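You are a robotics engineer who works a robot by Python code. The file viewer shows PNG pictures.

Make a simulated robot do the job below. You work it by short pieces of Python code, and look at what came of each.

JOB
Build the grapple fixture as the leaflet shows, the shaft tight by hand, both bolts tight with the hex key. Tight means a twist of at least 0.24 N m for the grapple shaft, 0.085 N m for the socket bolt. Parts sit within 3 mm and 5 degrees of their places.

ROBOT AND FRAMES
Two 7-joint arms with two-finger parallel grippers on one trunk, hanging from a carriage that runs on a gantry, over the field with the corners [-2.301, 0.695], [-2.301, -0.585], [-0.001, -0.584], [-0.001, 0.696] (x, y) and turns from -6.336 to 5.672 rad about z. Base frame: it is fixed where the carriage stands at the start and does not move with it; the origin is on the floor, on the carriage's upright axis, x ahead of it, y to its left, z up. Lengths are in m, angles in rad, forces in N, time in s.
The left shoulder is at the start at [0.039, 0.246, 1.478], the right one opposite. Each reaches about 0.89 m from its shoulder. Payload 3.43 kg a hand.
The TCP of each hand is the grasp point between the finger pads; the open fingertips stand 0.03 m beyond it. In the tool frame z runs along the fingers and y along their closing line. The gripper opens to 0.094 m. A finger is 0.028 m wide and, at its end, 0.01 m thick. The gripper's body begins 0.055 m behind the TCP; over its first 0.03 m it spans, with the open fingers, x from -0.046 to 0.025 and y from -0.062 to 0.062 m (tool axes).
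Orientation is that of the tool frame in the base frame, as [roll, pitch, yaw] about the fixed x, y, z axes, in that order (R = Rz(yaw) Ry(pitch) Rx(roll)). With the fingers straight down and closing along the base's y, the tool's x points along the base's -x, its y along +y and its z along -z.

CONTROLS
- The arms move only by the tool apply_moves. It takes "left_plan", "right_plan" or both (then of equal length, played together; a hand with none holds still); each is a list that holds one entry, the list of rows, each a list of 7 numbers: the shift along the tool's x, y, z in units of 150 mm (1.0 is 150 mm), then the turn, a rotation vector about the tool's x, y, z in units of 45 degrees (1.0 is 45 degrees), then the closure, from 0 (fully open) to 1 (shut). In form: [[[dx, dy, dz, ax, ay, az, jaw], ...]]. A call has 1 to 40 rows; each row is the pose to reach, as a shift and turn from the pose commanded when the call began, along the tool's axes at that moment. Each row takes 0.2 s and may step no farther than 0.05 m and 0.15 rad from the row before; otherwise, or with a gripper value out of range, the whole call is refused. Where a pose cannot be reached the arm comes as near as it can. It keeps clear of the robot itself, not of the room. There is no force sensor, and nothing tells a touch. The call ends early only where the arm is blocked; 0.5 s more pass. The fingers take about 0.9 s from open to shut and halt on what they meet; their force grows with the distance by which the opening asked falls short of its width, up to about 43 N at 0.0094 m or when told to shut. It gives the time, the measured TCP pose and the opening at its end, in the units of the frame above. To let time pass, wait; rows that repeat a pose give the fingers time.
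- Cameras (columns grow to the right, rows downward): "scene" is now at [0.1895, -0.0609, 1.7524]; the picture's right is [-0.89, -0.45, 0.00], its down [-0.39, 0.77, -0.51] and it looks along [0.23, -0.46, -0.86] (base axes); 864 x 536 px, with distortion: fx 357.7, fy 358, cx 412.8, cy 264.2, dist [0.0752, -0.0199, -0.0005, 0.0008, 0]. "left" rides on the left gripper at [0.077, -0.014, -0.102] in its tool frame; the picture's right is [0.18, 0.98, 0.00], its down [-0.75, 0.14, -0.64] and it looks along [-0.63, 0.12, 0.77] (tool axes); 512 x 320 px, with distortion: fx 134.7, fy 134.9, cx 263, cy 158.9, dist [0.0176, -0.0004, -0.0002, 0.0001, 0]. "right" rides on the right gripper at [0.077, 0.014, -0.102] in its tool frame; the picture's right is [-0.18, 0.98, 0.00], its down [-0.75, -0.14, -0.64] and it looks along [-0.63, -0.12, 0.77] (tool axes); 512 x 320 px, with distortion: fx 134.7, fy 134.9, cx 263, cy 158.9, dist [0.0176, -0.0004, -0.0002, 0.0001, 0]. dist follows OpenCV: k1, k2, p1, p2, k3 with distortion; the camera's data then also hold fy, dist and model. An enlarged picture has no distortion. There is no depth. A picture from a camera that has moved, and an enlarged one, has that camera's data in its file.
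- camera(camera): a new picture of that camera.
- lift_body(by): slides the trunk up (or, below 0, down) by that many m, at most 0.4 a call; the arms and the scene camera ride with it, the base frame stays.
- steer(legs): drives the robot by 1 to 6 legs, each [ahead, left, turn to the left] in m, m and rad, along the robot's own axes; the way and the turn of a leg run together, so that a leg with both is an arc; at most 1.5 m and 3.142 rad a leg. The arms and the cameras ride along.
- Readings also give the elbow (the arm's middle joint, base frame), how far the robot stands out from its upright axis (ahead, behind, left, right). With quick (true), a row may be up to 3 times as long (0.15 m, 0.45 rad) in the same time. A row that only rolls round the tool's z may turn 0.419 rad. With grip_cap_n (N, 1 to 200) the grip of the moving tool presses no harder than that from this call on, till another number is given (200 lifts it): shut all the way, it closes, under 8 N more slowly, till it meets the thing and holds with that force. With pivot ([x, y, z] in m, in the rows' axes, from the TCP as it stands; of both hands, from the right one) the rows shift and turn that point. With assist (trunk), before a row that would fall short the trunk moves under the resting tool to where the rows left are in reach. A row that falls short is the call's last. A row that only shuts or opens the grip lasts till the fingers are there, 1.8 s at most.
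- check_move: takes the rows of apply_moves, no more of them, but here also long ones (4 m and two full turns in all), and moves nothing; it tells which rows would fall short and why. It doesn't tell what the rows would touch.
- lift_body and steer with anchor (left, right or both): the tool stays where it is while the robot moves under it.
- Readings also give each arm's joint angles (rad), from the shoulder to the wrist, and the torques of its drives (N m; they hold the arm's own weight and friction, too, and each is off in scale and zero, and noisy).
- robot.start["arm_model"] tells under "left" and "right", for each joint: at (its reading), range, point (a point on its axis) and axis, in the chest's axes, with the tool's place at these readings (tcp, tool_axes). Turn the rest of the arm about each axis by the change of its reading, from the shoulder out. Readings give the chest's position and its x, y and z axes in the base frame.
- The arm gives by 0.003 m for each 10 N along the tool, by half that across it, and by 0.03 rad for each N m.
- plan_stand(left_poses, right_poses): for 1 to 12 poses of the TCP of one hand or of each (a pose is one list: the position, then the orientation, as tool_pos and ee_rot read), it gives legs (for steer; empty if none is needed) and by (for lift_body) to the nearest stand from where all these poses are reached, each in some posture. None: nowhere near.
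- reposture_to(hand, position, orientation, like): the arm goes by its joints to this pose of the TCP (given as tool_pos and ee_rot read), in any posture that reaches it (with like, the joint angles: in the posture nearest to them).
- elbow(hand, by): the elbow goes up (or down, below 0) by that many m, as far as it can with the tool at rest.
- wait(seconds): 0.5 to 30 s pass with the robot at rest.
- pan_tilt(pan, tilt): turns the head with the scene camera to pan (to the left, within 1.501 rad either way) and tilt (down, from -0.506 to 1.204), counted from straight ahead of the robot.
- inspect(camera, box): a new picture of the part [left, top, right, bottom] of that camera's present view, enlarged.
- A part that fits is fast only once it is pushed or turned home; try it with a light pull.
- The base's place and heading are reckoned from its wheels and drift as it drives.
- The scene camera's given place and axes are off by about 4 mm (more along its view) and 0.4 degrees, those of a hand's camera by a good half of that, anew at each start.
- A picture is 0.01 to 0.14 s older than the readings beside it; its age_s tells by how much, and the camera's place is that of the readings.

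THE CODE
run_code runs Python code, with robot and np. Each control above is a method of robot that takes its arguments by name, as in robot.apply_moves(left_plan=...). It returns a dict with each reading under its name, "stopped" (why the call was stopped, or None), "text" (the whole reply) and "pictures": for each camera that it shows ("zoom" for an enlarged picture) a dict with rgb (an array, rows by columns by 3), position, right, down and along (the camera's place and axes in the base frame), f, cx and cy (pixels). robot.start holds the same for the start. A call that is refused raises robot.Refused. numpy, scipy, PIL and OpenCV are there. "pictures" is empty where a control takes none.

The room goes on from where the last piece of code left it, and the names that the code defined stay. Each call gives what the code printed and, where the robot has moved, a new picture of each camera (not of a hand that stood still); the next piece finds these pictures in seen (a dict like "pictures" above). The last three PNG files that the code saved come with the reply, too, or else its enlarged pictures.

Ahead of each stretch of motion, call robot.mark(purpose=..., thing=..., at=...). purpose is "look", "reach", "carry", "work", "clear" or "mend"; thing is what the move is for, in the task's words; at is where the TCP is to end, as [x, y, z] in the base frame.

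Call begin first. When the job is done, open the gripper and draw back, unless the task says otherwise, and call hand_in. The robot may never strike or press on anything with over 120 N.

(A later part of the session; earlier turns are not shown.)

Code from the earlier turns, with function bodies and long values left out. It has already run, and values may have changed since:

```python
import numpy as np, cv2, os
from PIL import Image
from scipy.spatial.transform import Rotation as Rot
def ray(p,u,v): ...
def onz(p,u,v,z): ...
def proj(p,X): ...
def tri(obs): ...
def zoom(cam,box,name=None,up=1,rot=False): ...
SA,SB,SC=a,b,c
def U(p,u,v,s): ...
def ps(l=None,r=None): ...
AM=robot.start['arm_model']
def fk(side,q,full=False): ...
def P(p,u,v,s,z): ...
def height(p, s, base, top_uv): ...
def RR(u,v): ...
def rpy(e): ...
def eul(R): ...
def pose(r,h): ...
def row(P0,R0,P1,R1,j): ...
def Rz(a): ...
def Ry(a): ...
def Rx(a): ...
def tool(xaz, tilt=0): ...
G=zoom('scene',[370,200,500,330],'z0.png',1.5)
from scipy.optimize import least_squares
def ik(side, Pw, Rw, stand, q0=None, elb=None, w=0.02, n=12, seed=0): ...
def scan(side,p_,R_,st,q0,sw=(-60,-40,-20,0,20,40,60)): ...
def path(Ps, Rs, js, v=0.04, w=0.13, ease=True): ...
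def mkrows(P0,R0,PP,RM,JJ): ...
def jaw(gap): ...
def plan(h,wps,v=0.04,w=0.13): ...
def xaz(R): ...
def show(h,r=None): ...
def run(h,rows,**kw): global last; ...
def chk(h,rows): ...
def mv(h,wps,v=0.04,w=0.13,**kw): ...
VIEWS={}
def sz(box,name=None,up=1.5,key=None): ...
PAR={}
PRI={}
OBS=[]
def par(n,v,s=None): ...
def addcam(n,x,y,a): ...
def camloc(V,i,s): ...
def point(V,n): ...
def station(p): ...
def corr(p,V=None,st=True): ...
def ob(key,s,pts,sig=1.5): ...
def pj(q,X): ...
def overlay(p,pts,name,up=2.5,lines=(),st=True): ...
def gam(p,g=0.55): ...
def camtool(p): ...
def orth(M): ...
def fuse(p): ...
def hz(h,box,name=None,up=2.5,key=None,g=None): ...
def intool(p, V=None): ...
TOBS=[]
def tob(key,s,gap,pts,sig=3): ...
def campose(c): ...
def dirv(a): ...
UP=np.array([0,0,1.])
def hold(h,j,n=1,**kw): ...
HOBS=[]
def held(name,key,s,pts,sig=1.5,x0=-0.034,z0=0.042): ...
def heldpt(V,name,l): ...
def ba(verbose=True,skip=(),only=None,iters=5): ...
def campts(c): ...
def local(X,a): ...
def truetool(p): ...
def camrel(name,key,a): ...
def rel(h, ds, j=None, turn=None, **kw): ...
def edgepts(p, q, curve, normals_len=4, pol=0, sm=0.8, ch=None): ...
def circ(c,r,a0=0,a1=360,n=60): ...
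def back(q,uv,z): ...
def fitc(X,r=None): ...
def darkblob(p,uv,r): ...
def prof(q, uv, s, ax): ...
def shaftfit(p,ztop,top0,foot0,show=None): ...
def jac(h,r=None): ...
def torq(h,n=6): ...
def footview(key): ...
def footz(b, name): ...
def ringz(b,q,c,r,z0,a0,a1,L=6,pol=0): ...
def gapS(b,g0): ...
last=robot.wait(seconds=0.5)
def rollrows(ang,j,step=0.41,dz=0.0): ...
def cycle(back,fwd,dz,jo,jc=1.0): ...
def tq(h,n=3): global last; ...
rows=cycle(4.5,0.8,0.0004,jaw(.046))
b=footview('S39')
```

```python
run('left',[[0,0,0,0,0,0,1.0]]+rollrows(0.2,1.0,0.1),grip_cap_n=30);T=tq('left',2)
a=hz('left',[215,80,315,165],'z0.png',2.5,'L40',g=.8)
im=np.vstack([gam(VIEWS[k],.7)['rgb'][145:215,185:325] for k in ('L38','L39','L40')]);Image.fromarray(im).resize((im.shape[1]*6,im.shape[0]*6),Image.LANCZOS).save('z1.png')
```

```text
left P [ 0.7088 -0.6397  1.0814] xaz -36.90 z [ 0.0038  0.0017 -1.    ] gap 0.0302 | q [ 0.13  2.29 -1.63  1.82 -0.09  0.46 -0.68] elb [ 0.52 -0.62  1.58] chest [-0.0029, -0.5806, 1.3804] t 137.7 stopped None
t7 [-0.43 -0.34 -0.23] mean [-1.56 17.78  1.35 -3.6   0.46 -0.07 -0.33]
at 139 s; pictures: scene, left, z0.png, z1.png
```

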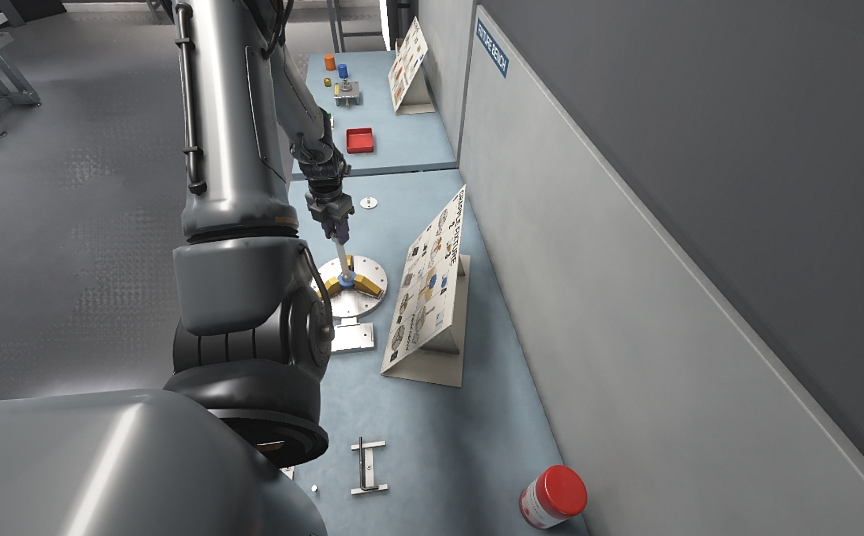

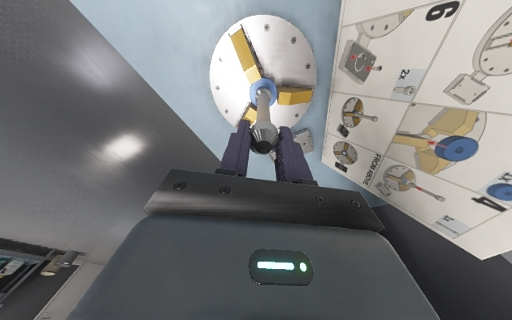

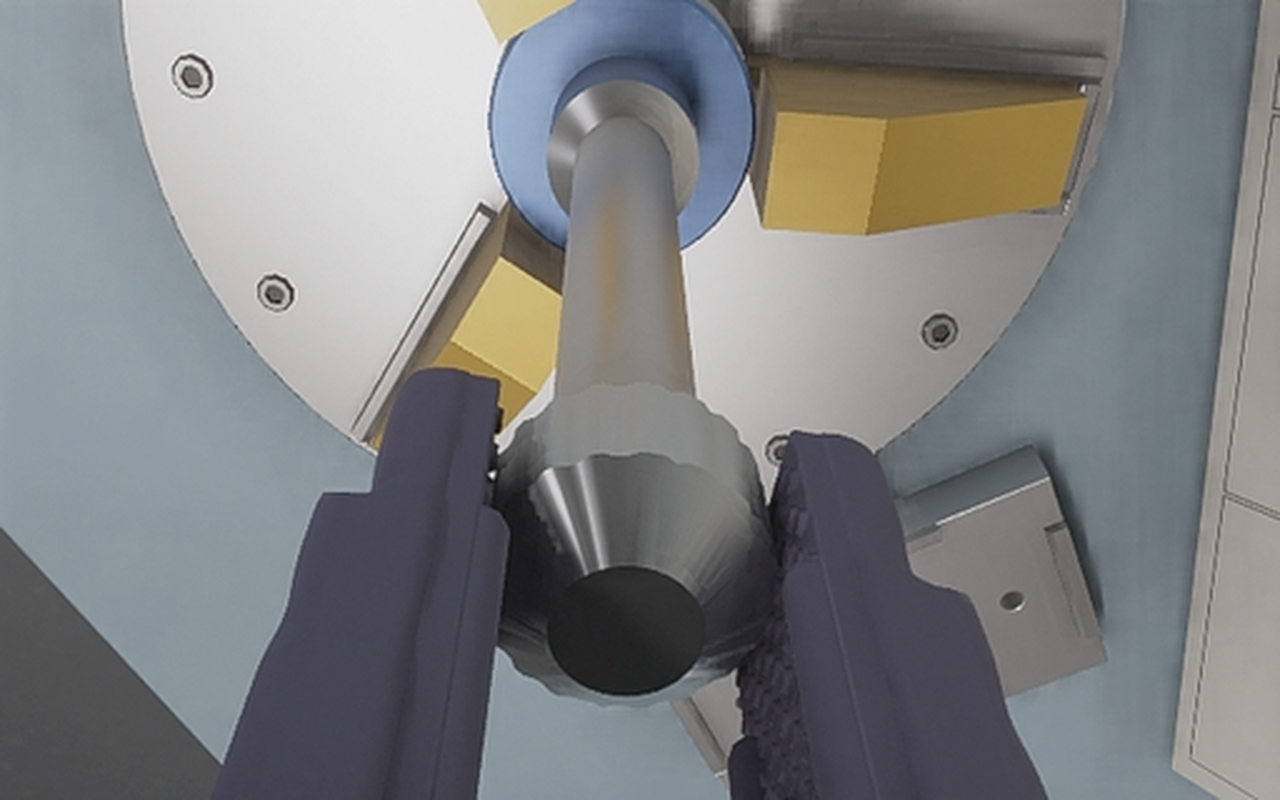

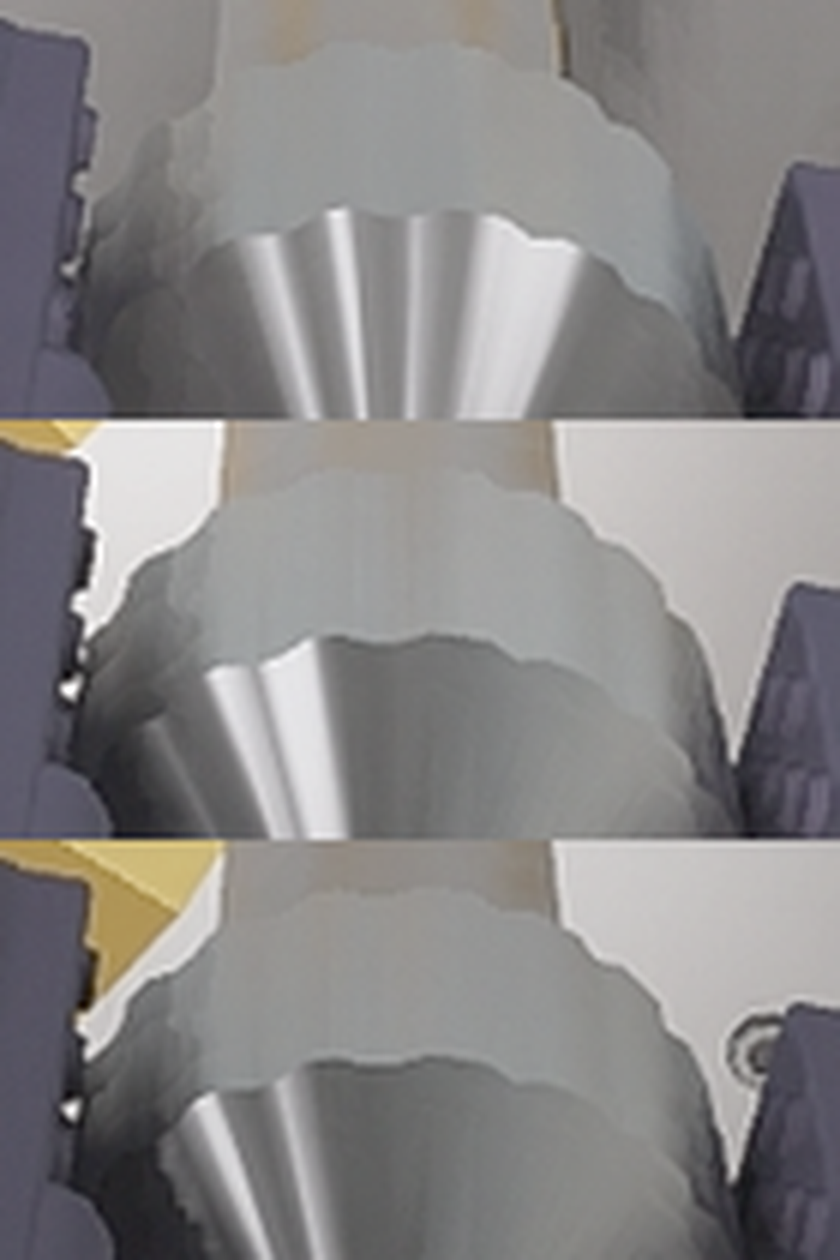

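```python
run('left',rollrows(0.25,1.0,0.13));T=tq('left',3)
a=hz('left',[215,80,315,165],None,2.5,'L41',g=.8)
im=np.vstack([gam(VIEWS[k],.7)['rgb'][145:215,185:325] for k in ('L39','L40','L41')]);Image.fromarray(im).resize((im.shape[1]*5,im.shape[0]*5),Image.LANCZOS).save('z1.png')
k=sz([325,420,415,510],'z2.png',1.5,'S41key')
```

```text
left P [ 0.7089 -0.6397  1.0814] xaz -50.99 z [ 0.0025 -0.0006 -1.    ] gap 0.0302 | q [ 0.08  2.29 -1.63  1.82 -0.03  0.46 -0.9 ] elb [ 0.51 -0.63  1.58] chest [-0.0028, -0.5805, 1.3804] t 139.4 stopped None
t7 [-0.47 -0.47 -0.39 -0.23] mean [-1.51 17.61  1.07 -3.7   0.41 -0.08 -0.39]
at 141 s; pictures: scene, left, z1.png, z2.png
```

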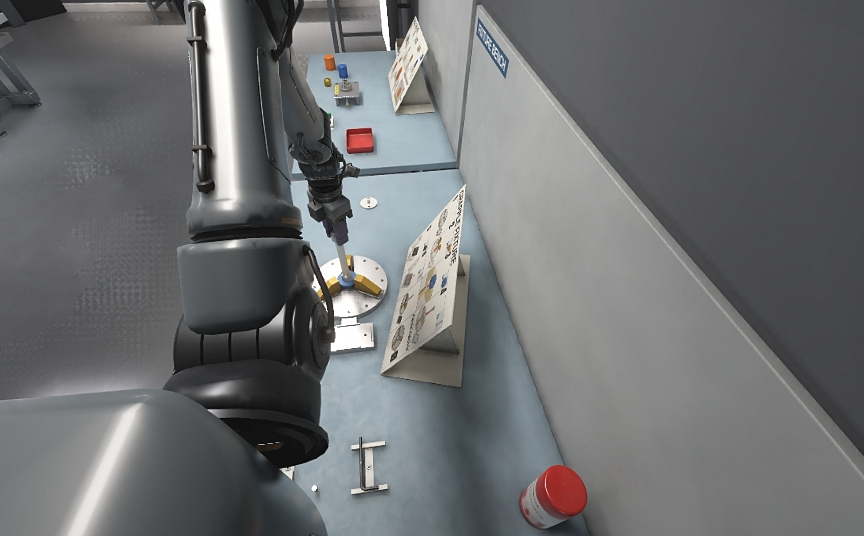

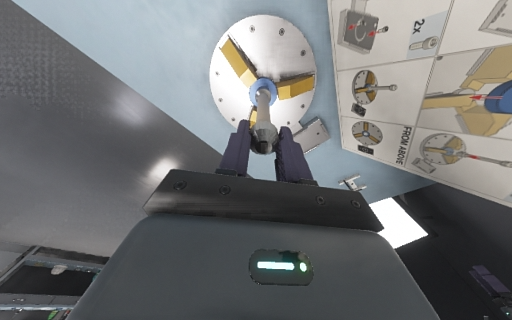

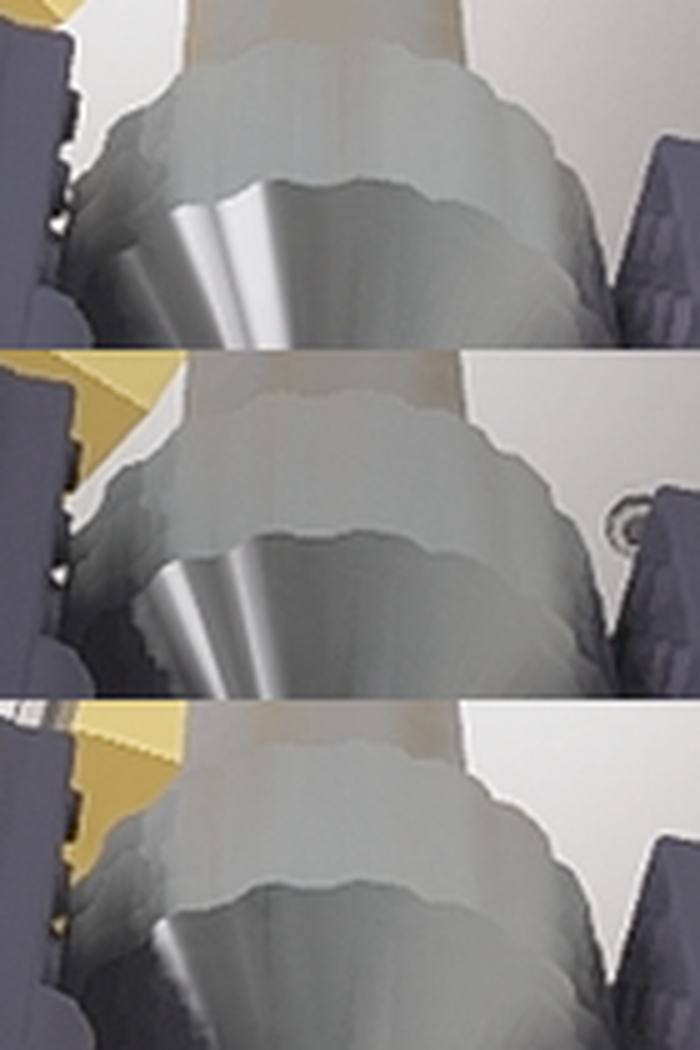

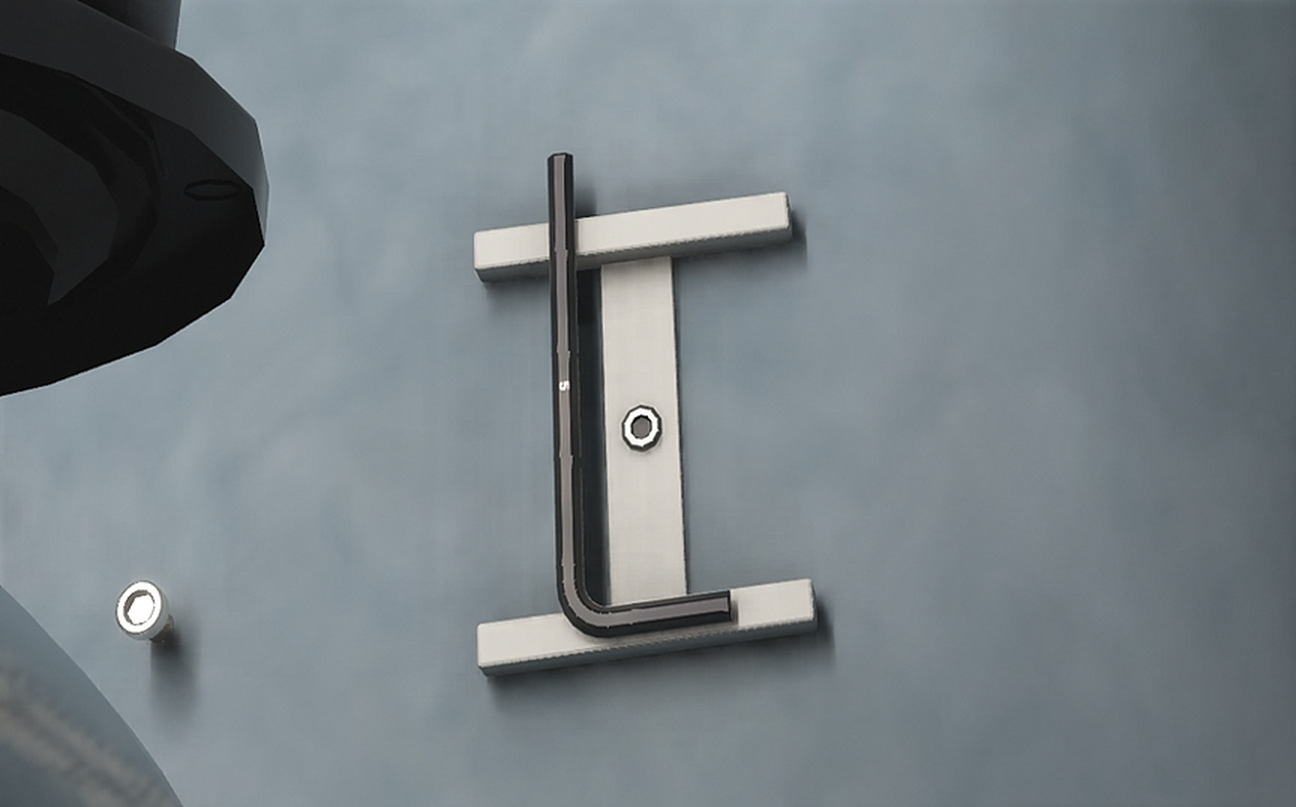

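```python
q=corr(VIEWS['S41key'],st=False)
for n,uv,z in (('long end',(560,155),.8635),('long mid',(568,520),.866),('short end',(731,607),.8635),('short mid',(650,616),.866),('bar1 W',(478,650),.861),('bar1 E',(812,592),.861),('bar2 W',(475,250),.861),('bar2 E',(787,208),.861),('boltA',(141,606),.873)): print(n,P(q,*uv,1.5,z))
sh=np.array([.0051,.0067,0])
for n,uv in (('h1',(1051,750)),('h2',(1205,659)),('c1',(981,717)),('c2',(1186,592)),('c3',(1274,699))): print(n,P(G,*uv,1.5,.856)+sh)
print('boltA',P(SA,750,329,1.5,.872)+sh,'boltB',P(SA,167,639,1.5,.872)+sh)
def best(p_,R_,st,n=14,side='left'):
    lo,hi=np.array(AM[side]['range']).T;C=np.array(st[:3]);Rc=Rz(st[3]);Pc=Rc.T@(np.array(p_)-C);Rr=Rc.T@R_;rng=np.random.default_rng(1);res=[]
    def f(q):
        P_,R2=fk(side,q);return np.r_[(P_-Pc)*30,Rot.from_matrix(R2@Rr.T).as_rotvec()*6,0.05*((q-(lo+hi)/2)/(hi-lo)*2)**3]
    for i in range(n):
        s=least_squares(f,rng.uniform(lo+.1,hi-.1),bounds=(lo+.02,hi-.02),max_nfev=40);res.append((s.cost,s.x))
    res.sort(key=lambda t:t[0]);c,q=res[0];pts=fk(side,q,True)[2]@Rc.T+C
    return q.round(2),round(c,5),pts[3].round(2)
for st in ((-0.003,-0.581,1.52,-92.9),(-0.2,-0.581,1.42,-92.9)):
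    print(st)
    for k,(p_,R_) in dict(plate=([.125,-.515,.905],tool(0)),boltA=([.224,-.574,.9],tool(0)),key=([.255,-.665,.882],tool(0,65)),holeS=([.539,-.681,.91],tool(0)),cone=([.539,-.681,.94],tool(120,-25))).items():
        print(' ',k,*best(p_,R_,st,6))
```

```text
long end [ 0.3043 -0.6649  0.8635]
long mid [ 0.2309 -0.6652  0.866 ]
short end [ 0.2114 -0.6982  0.8635]
short mid [ 0.2113 -0.6816  0.866 ]
bar1 W [ 0.2104 -0.6455  0.861 ]
bar1 E [ 0.2126 -0.715   0.861 ]
bar2 W [ 0.2874 -0.6454  0.861 ]
bar2 E [ 0.2878 -0.7148  0.861 ]
boltA [ 0.2243 -0.5782  0.873 ]
h1 [ 0.149  -0.4786  0.856 ]
h2 [ 0.1031 -0.5491  0.856 ]
c1 [ 0.1811 -0.4794  0.856 ]
c2 [ 0.1206 -0.5767  0.856 ]
c3 [ 0.0705 -0.5443  0.856 ]
boltA [ 0.2255 -0.5762  0.872 ] boltB [ 0.2997 -0.4649  0.872 ]
(-0.003, -0.581, 1.52, -92.9)
  plate [-0.36  0.65 -1.61  1.86  0.87 -1.06 -0.72] 0.00024 [ 0.43 -0.54  1.25]
  boltA [-0.28  0.97 -1.48  1.98  0.36 -0.97 -0.3 ] 0.00015 [ 0.51 -0.59  1.31]
  key [ 0.01  0.47 -1.49  1.39  0.   -1.99 -0.06] 0.18838 [ 0.36 -0.65  1.2 ]
  holeS [-0.13  1.48 -1.33  1.67 -0.12 -0.18  0.05] 5e-05 [ 0.58 -0.65  1.46]
  cone [-0.28  1.46 -1.48  1.78  0.63 -0.49  1.9 ] 0.00019 [ 0.57 -0.63  1.45]
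(-0.2, -0.581, 1.42, -92.9)
  plate [-0.42  1.34 -1.67  2.24  0.75 -0.76 -0.49] 0.0005 [ 0.37 -0.6   1.32]
  boltA [-0.29  1.61 -1.56  2.17  0.33 -0.54 -0.12] 0.0003 [ 0.38 -0.65  1.4 ]
  key [-0.12  1.06 -1.33  1.89 -0.06 -1.96 -0.05] 0.00114 [ 0.33 -0.63  1.23]
  holeS [-0.12  1.68 -1.4   1.32 -0.06  0.36  0.05] 6e-05 [ 0.38 -0.66  1.43]
  cone [-0.2   1.72 -1.65  1.48  0.63 -0.03  2.24] 0.00035 [ 0.38 -0.65  1.44]
at 141 s; pictures: none, as the robot has not moved
```

```python
Pt,Rt=pose(last,'left')
robot.mark(purpose='clear',thing='grapple shaft',at=(Pt+0.055*UP).tolist())
hold('left',jaw(.05),grip_cap_n=200)
Pt,Rt=pose(last,'left')
mv('left',[(Pt+0.03*UP,tool(-42)),(Pt+0.055*UP+[-0.02,0.004,0],tool(-20),jaw(.04))],v=0.03,w=0.143)
b=sz([305,205,395,310],'z1.png',1.5,'S42')
robot.mark(purpose='reach',thing='target plate',at=[0.126,-0.514,0.91])
last=robot.steer(legs=[[0.0036,-0.287,0]]);show('left');print(last['robot x, y, heading'],last['right_tool_pos'])
```

```text
left P [ 0.7086 -0.6382  1.0809] xaz -51.34 z [ 0.002   0.0016 -1.    ] gap 0.0505 | q [ 0.08  2.28 -1.63  1.82 -0.03  0.46 -0.9 ] elb [ 0.52 -0.63  1.58] chest [-0.0029, -0.5806, 1.3804] t 141.6 stopped None
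left P [ 0.6878 -0.6355  1.1359] xaz -20.45 z [ 0.0004 -0.0018 -1.    ] gap 0.0397 | q [ 0.18  2.46 -1.62  1.93 -0.17  0.52 -0.42] elb [ 0.48 -0.6   1.62] chest [-0.003, -0.5806, 1.3804] t 143.7 stopped None
left P [ 0.4007 -0.622   1.1353] xaz -20.17 z [-0.0034 -0.0005 -1.    ] gap 0.0398 | q [ 0.18  2.46 -1.61  1.92 -0.17  0.52 -0.42] elb [ 0.19 -0.59  1.62] chest [-0.2901, -0.5706, 1.3821] t 145.9 stopped None
[-0.2922, -0.5686, -1.619] [-0.6443, -0.8688, 1.0554]
at 146 s; pictures: scene, right, left, z1.png
```

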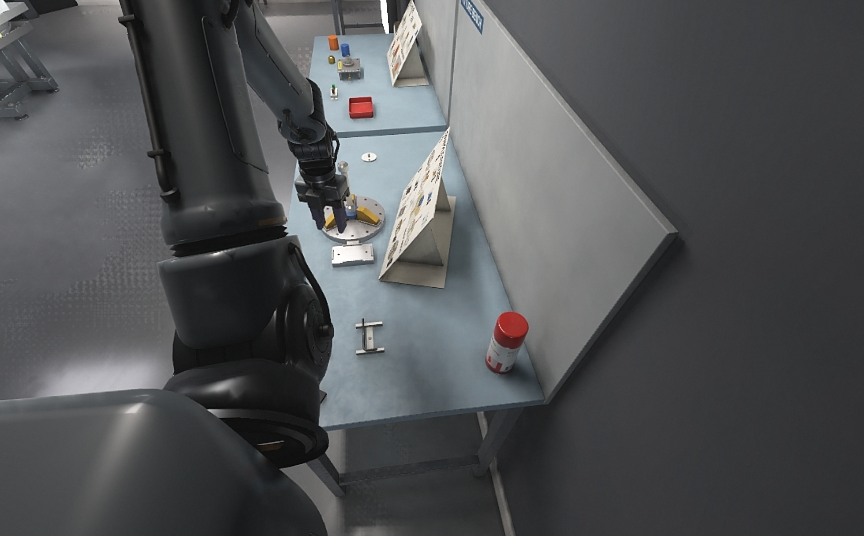

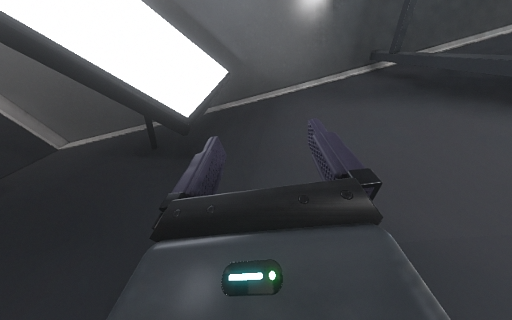

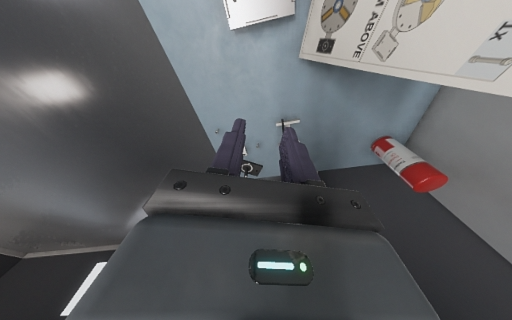

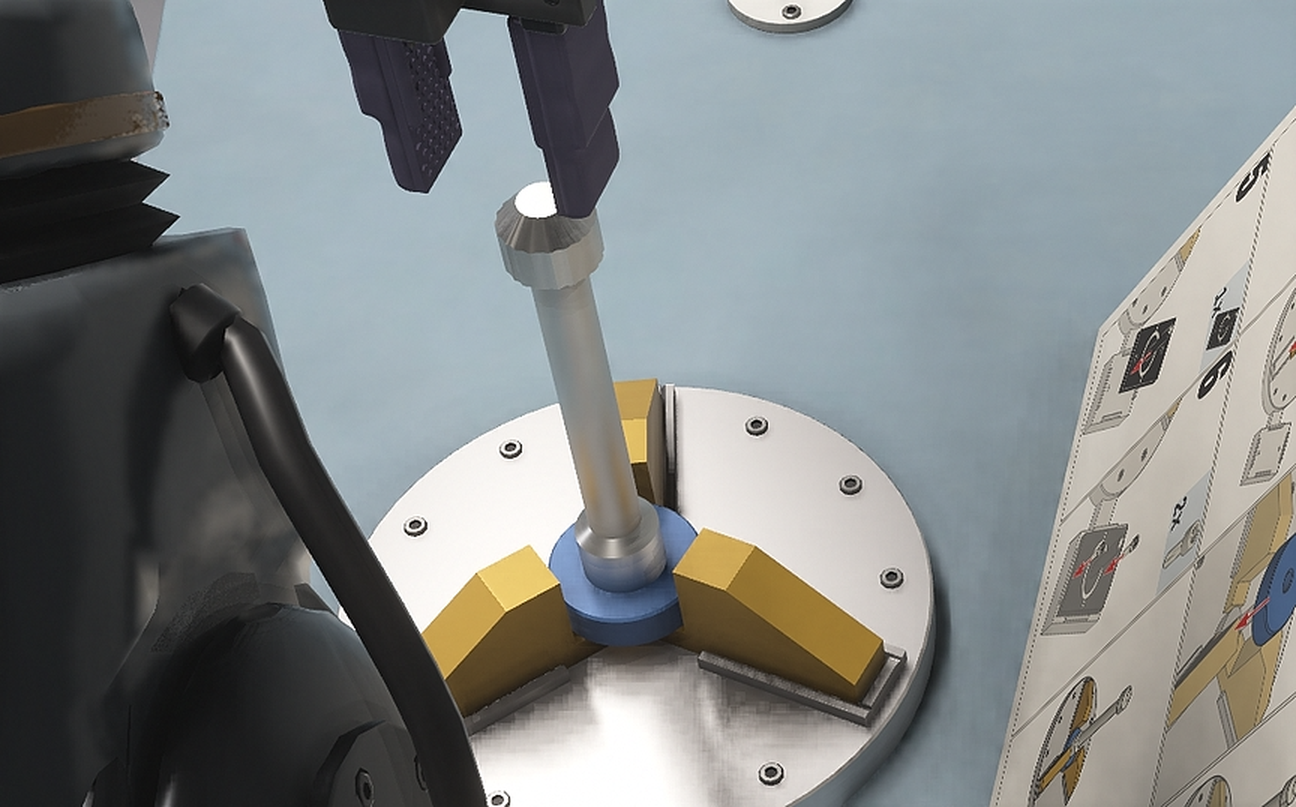

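```python
a=hz('left',[205,0,320,50],'z0.png',2.5,'M0pad',g=.9)
b=hz('left',[200,108,315,182],'z1.png',2.5,'M0parts',g=.8)
c=sz([315,190,400,275],'z2.png',1.5,'T0')
```

```text
at 146 s; pictures: z0.png, z1.png, z2.png
```

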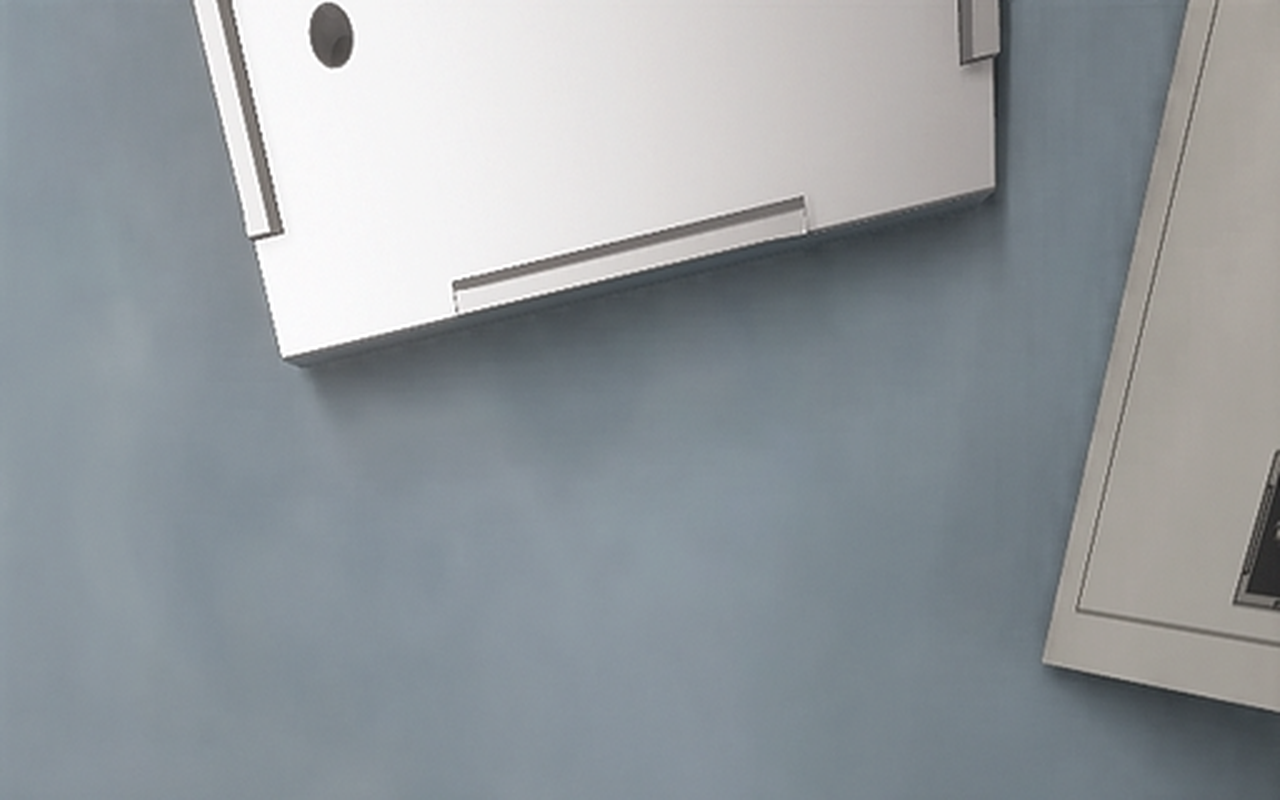

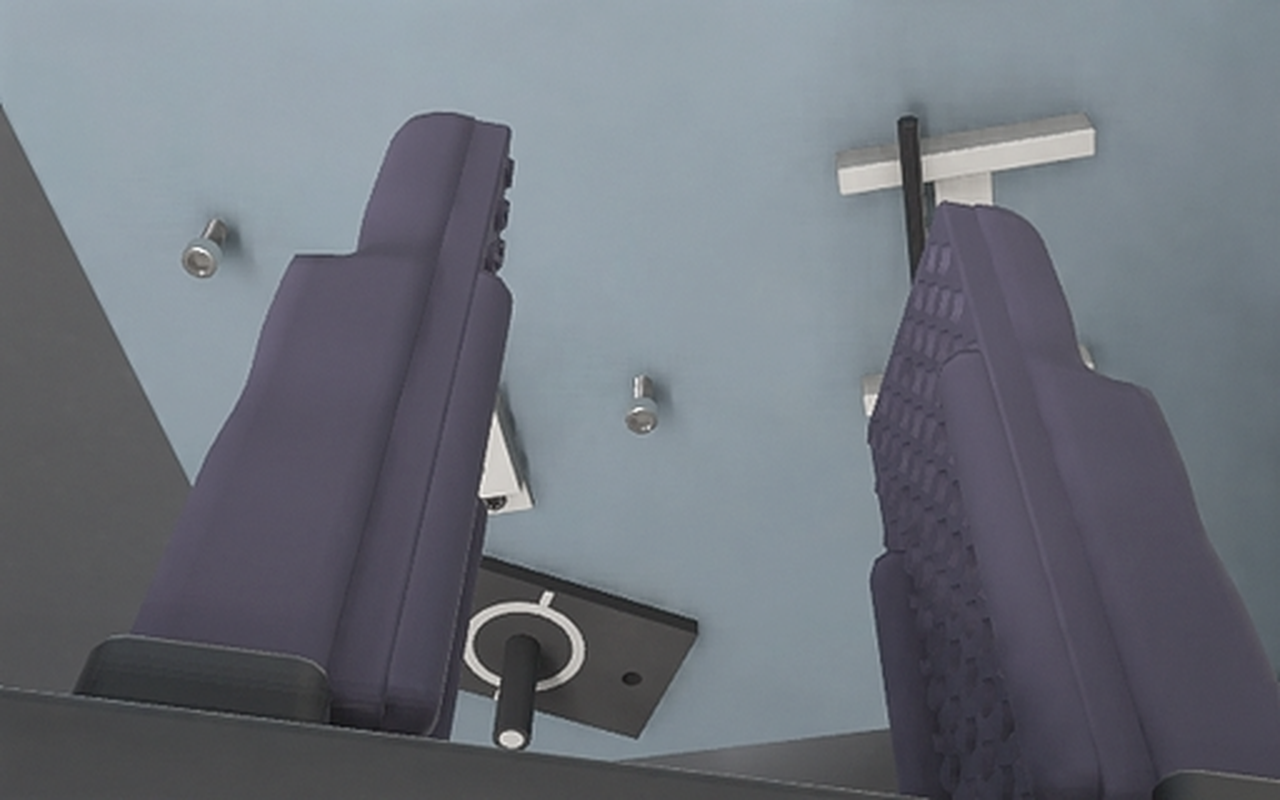

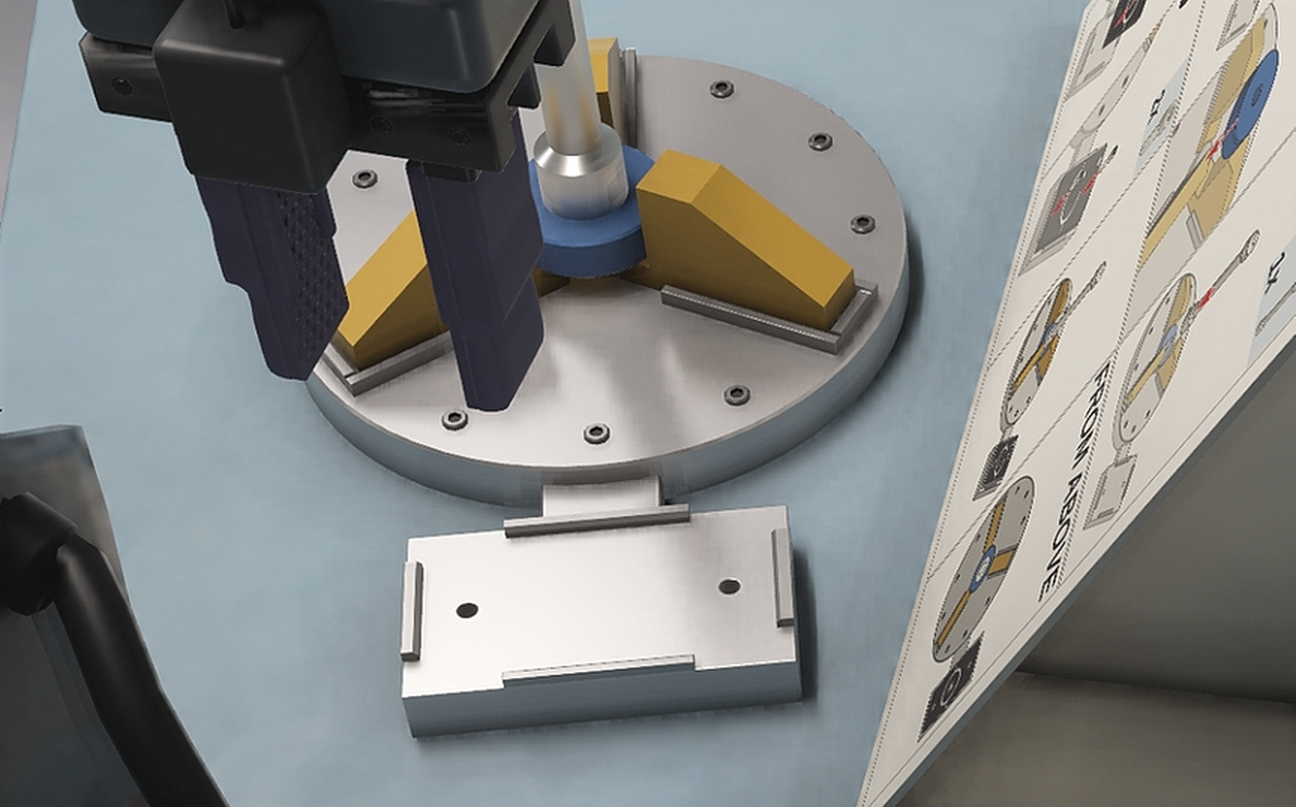

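```python
PAR1,PRI1,OBS1=dict(PAR),dict(PRI),list(OBS)
LOC={}
for n in ('holeS','holeN','pSE','pNE','pSW'):
    X=point(PAR,n);print(n,Rz(-np.degrees(PAR['byaw']))@(X-[PAR['bx'],PAR['by'],PAR['zs']]))
print(PAR['rs'],PAR['zs']-PAR['zt'])
keep={k:v for k,v in PAR.items() if k.startswith('left') and '@' not in k}
scn={k:v for k,v in PAR.items() if k.startswith('scene') and '@' not in k}
PAR.clear();PRI.clear();OBS.clear();TOBS.clear();HOBS.clear()
for k,v in keep.items(): par(k,v,0.0002 if int(k[-1])<3 else 0.0005)
for k,v in scn.items(): par(k,v,0.002)
par('bx',.7086,.02);par('by',-.6394,.02);par('byaw',0.001,.01);par('zs',PAR1['zs'],.001);par('rs',PAR1['rs'],.0001)
par('hx',-.1696,.0003);par('hy',.0419,.0002);par('ex',-.1350,.0003);par('wx',-.2040,.0003);par('cy',.0614,.0003);par('dz',-.0018,.0003)
par('zt',PAR1['zt'],.0007)
point1=point
PADP={'holeN':('hx','hy',1),'holeS':('hx','hy',-1),'pNE':('ex','cy',1),'pSE':('ex','cy',-1),'pNW':('wx','cy',1),'pSW':('wx','cy',-1)}
def point(V,n):
    if isinstance(n,tuple) and n[0]=='pad':
        a,b,s=PADP[n[1]];l=(V[a],s*V[b]);ca,sa=np.cos(V['byaw']),np.sin(V['byaw'])
        return np.array([V['bx']+ca*l[0]-sa*l[1],V['by']+sa*l[0]+ca*l[1],V['zs']+V['dz']])
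    return point1(V,n)
ob('M0pad',2.5,{('pad','holeN'):(331,35),('pad','pNW'):(282,358),('pad','pSW'):(995,187)})
ob('T0',1.5,{('pad','holeN'):(467,610),('pad','holeS'):(729,586),('pad','pNW'):(402,698),('pad','pSW'):(798,661),('pad','pNE'):(409,539),('pad','pSE'):(787,506),('s',150):(454,418),('s',180):(596,431),('s',210):(737,393),('s',270):(862,222),('s',300):(820,140),('s',330):(721,87),('s',60):(364,177)})
ba(skip=('left','scene'))
q=corr(VIEWS['M0parts']);zt=PAR['zt']
bA=P(q,645,383,2.5,zt);bB=P(q,217,228,2.5,zt);print('boltA',bA,height(q,2.5,bA,(641,421)),'boltB',bB,height(q,2.5,bB,(200,261)))
pc=P(q,524,646,2.5,zt+.005);print('plate',pc,height(q,2.5,pc,(512,739)),'hole',P(q,631,679,2.5,zt+.005),'corners',P(q,699,632,2.5,zt+.005),P(q,638,739,2.5,zt+.005),P(q,698,619,2.5,zt))
print('key end',P(q,908,121,2.5,zt+.0125),'leaflet corner',P(corr(VIEWS['M0pad']),1042,661,2.5,zt))
```

```text
holeS [-0.1698 -0.042  -0.0017]
holeN [-0.1697  0.0418 -0.0016]
pSE [-0.135  -0.0615 -0.0022]
pNE [-0.1352  0.0614 -0.0024]
pSW [-0.2041 -0.0616 -0.0016]
0.09488693419936861 0.021546602568711215
rms 0.4 worst [('T0', ('pad', 'pSW'), array([-1.1, -0.5])), ('T0', ('pad', 'pSE'), array([-0.3, -0.8])), ('T0', ('s', 180), array([0.2, 0.7])), ('T0', ('pad', 'holeS'), array([0.6, 0.2]))]
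bx 0.7077(0.6); by -0.6372(0.7); byaw 0.0024(1.6); zs 0.8727(0.8); rs 0.0949(0.1); hx -0.1695(0.2); hy 0.0419(0.2); ex -0.1351(0.3); wx -0.2042(0.2); cy 0.0617(0.2); dz -0.0019(0.3); zt 0.8507(0.7)
boltA [ 0.2226 -0.5757  0.8507] [ 0.2228 -0.575   0.8715] boltB [ 0.2967 -0.4632  0.8507] [ 0.2967 -0.4632  0.8701]
plate [ 0.1217 -0.5116  0.8557] [ 0.1217 -0.5115  0.9008] hole [ 0.0985 -0.5464  0.8557] corners [ 0.1177 -0.5751  0.8557] [ 0.066  -0.5426  0.8557] [ 0.1195 -0.5751  0.8507]
key end [ 0.3013 -0.6631  0.8632] leaflet corner [ 0.4361 -0.7111  0.8507]
at 146 s; pictures: none, as the robot has not moved
```

```python
PC=np.array([0.1222,-0.5116,0])
rows=plan('left',[([0.24,-0.555,1.06],tool(25),jaw(.04)),(PC+[0.006,-0.002,0.975],tool(54)),(PC+0.945*UP,tool(57))],v=0.04,w=0.143)
x=chk('left',rows)
if 'short' not in x['text']:
    run('left',rows)
    a=hz('left',[185,45,355,151],'z0.png',2.5,'M1',g=.7)
```

```text
11 rows: every row is in reach
left P [ 0.1222 -0.5137  0.9445] xaz 57.07 z [ 0.0014  0.0015 -1.    ] gap 0.0398 | q [ 0.55  1.91 -2.54  2.38  0.42 -0.47  0.55] elb [ 0.28 -0.57  1.45] chest [-0.2903, -0.5705, 1.3826] t 148.6 stopped None
at 149 s; pictures: scene, left, z0.png
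```

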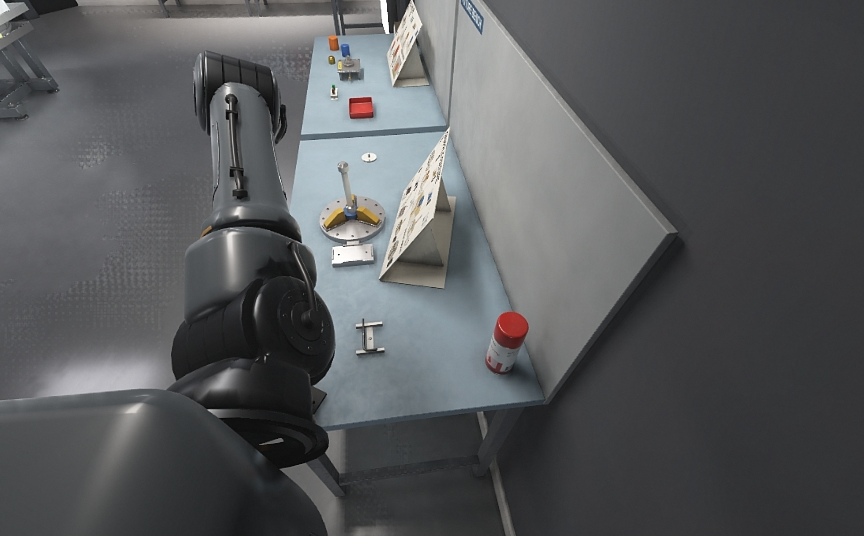

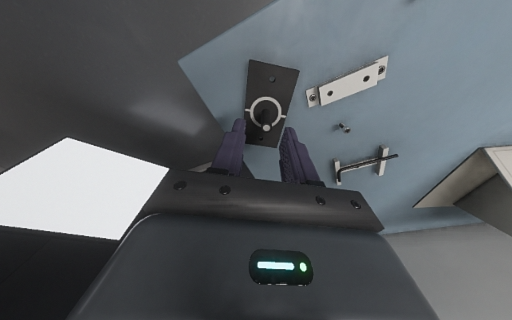

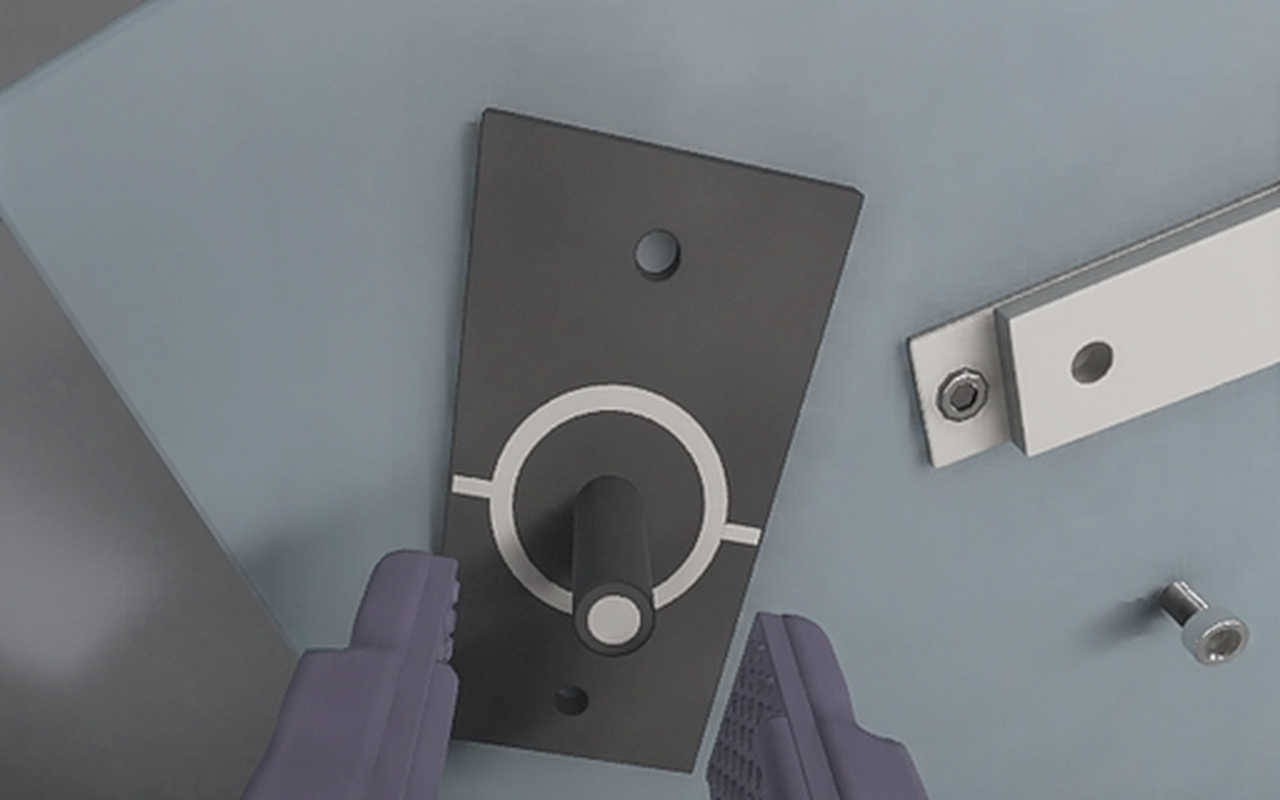

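```python
par('plL',.057,.01);par('plW',.031,.01);par('plT',.005,.003);par('plH',.05,.01);par('plx',.1222,.02);par('ply',-.5116,.02);par('pla',np.radians(57),.2)
def plloc(V,n):
    if n=='post': return np.array([0,0,V['plH']])
    if n[0]=='h': return np.array([n[1]*V['hy'],0,V['plT']])
    return np.array([n[1]*V['plL'],n[2]*V['plW'],V['plT']*(n[0]=='c')])
point2=point
def point(V,n):
    if isinstance(n,tuple) and n[0]=='pl':
        l=plloc(V,n[1]);ca,sa=np.cos(V['pla']),np.sin(V['pla']);return np.array([V['plx']+ca*l[0]-sa*l[1],V['ply']+sa*l[0]+ca*l[1],V['zt']+l[2]])
    return point2(V,n)
ob('M1',2.5,{('pl','post'):(614,620),('pl',('h',1)):(657,255),('pl',('h',-1)):(571,701),('pl',('c',1,1)):(483,114),('pl',('c',1,-1)):(864,195),('pl',('b',1,1)):(486,107),('pl',('b',1,-1)):(857,187),('pl',('c',-1,-1)):(692,773),'bA':(1220,642)})
ob('M0parts',2.5,{('pl','post'):(512,739),('pl',('h',-1)):(631,679),('pl',('c',-1,-1)):(699,632),('pl',('c',-1,1)):(638,739),('pl',('b',-1,-1)):(698,619),'bA':(641,421)})
ba(skip=('left','scene'))
Pt,Rt=truetool(VIEWS['M1']);print(Pt)
a=hz('left',[322,135,412,195],'z0.png',2.5,'M1key',g=.7)
b=hz('left',[315,105,375,143],'z1.png',2.5,'M1bolt',g=.7)
```

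```text
rms 0.51 worst [('M1', ('pl', ('c', 1, 1)), array([-0.5, -1.6])), ('M1', ('pl', ('b', 1, -1)), array([-1.3,  0.8])), ('T0', ('pad', 'pSW'), array([-1.1, -0.5])), ('M0parts', ('pl', ('c', -1, -1)), array([-0.5,  1. ]))]
bx 0.7083(0.5); by -0.6373(0.6); byaw 0.0024(1.6); zs 0.8727(0.8); rs 0.0949(0.1); hx -0.1695(0.2); hy 0.0419(0.1); ex -0.1351(0.3); wx -0.2042(0.2); cy 0.0617(0.2); dz -0.0020(0.3); zt 0.8510(0.6); plL 0.0554(0.2); plW 0.0297(0.1); plT 0.0074(0.6); plH 0.0518(0.6); plx 0.1254(0.4); ply -0.5127(0.4); pla 1.0023(2.1); bAx 0.2241(0.5); bAy -0.5752(0.5); bAz 0.8721(0.7)
[ 0.1212 -0.5135  0.9447]
at 149 s; pictures: z0.png, z1.png
```

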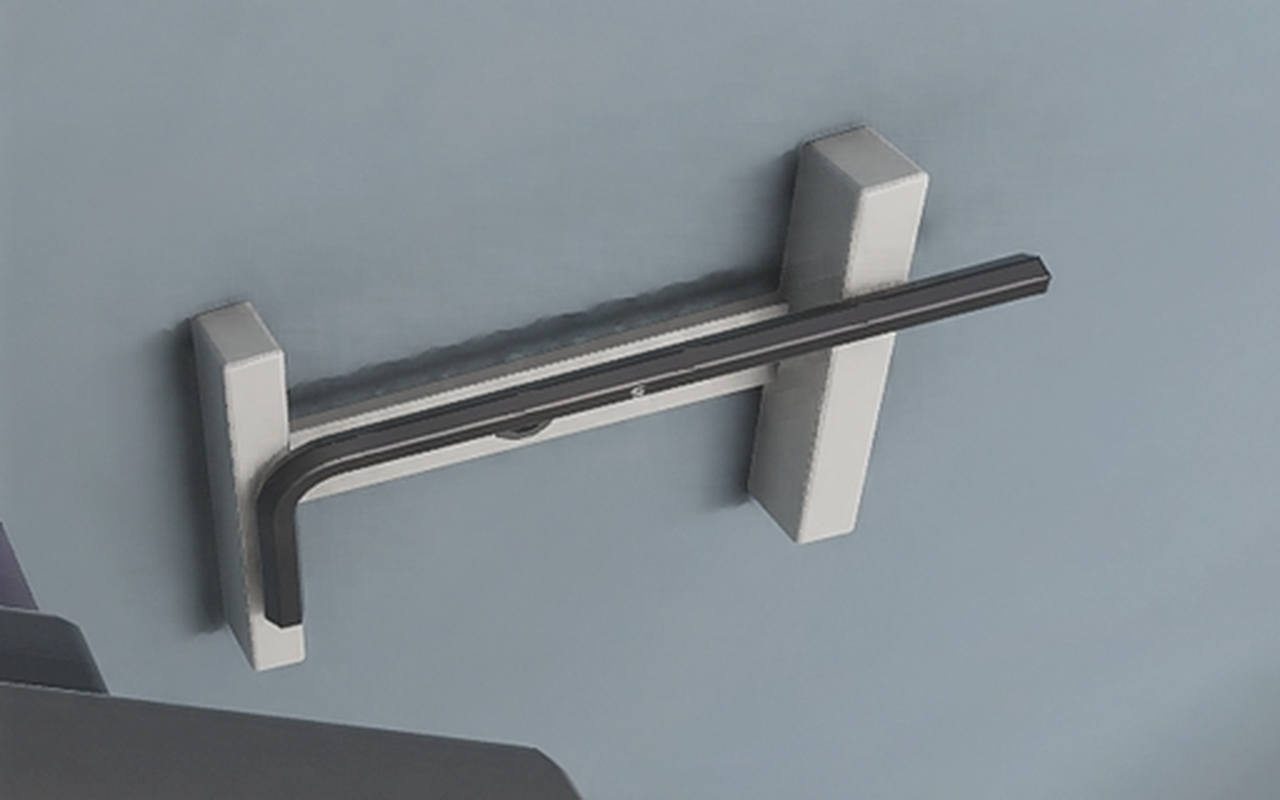

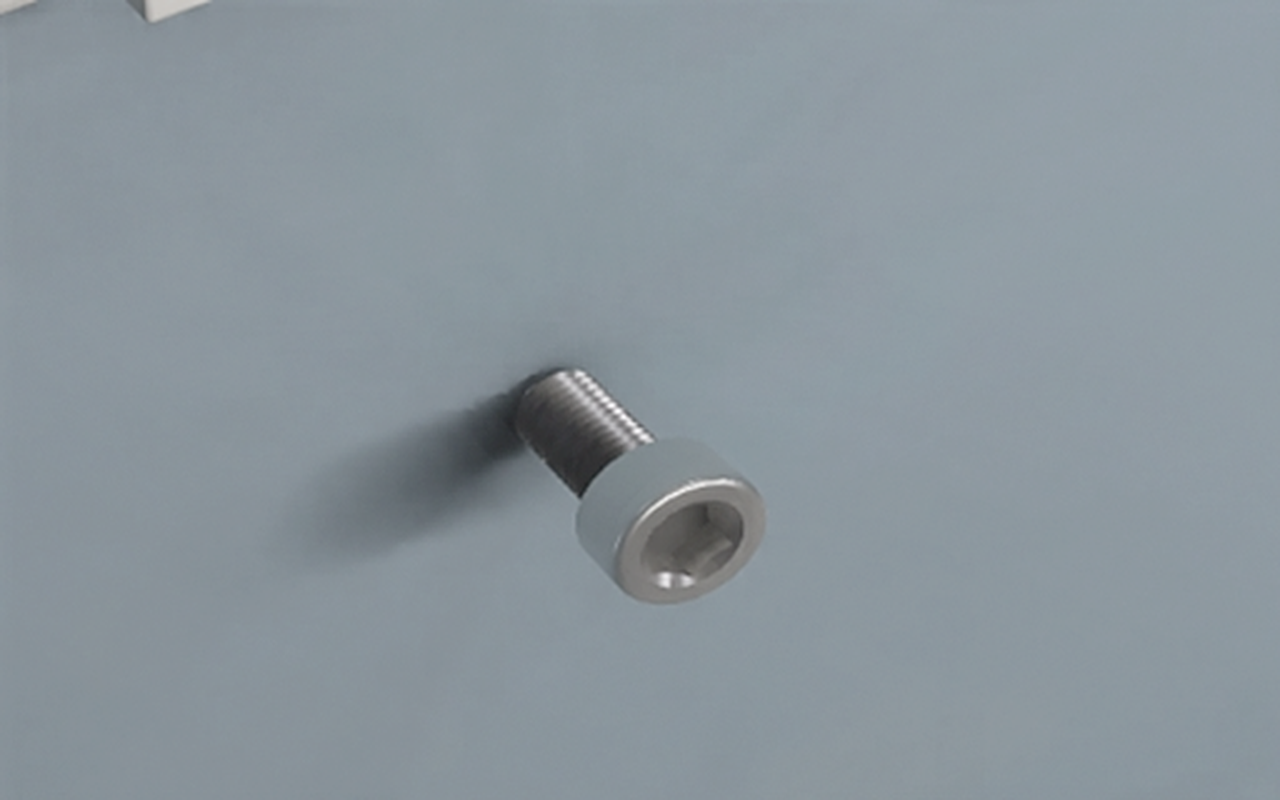

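```python
d=np.array([PAR['plx'],PAR['ply'],0.906])-Pt;print(d)
R0=pose(last,'left')[1];tn=tool(np.degrees(PAR['pla']))@R0.T
rel('left',[d*[1,1,.25],d*[1,1,.65],d*[1,1,.93],d],turn=[tn]*4,j=[jaw(.03)]*4)
a=hz('left',[185,50,355,165],None,2.5,'M2a',g=.7)
hold('left',1.0)
a=hz('left',[185,50,355,165],'z0.png',2.5,'M2',g=.7)
```

```text
[ 0.0042  0.0009 -0.0387]
left P [ 0.1247 -0.5106  0.9069] xaz 57.52 z [-0.001  -0.0005 -1.    ] gap 0.0298 | q [ 0.46  1.69 -2.5   2.26  0.54 -0.5   0.67] elb [ 0.3  -0.61  1.39] chest [-0.2898, -0.5705, 1.385] t 150.0 stopped None
left P [ 0.1258 -0.5116  0.906 ] xaz 57.52 z [ 0.0008 -0.0017 -1.    ] gap 0.012 | q [ 0.46  1.69 -2.5   2.26  0.54 -0.51  0.67] elb [ 0.29 -0.61  1.39] chest [-0.2898, -0.5707, 1.3852] t 150.7 stopped None
at 151 s; pictures: scene, left, z0.png
```

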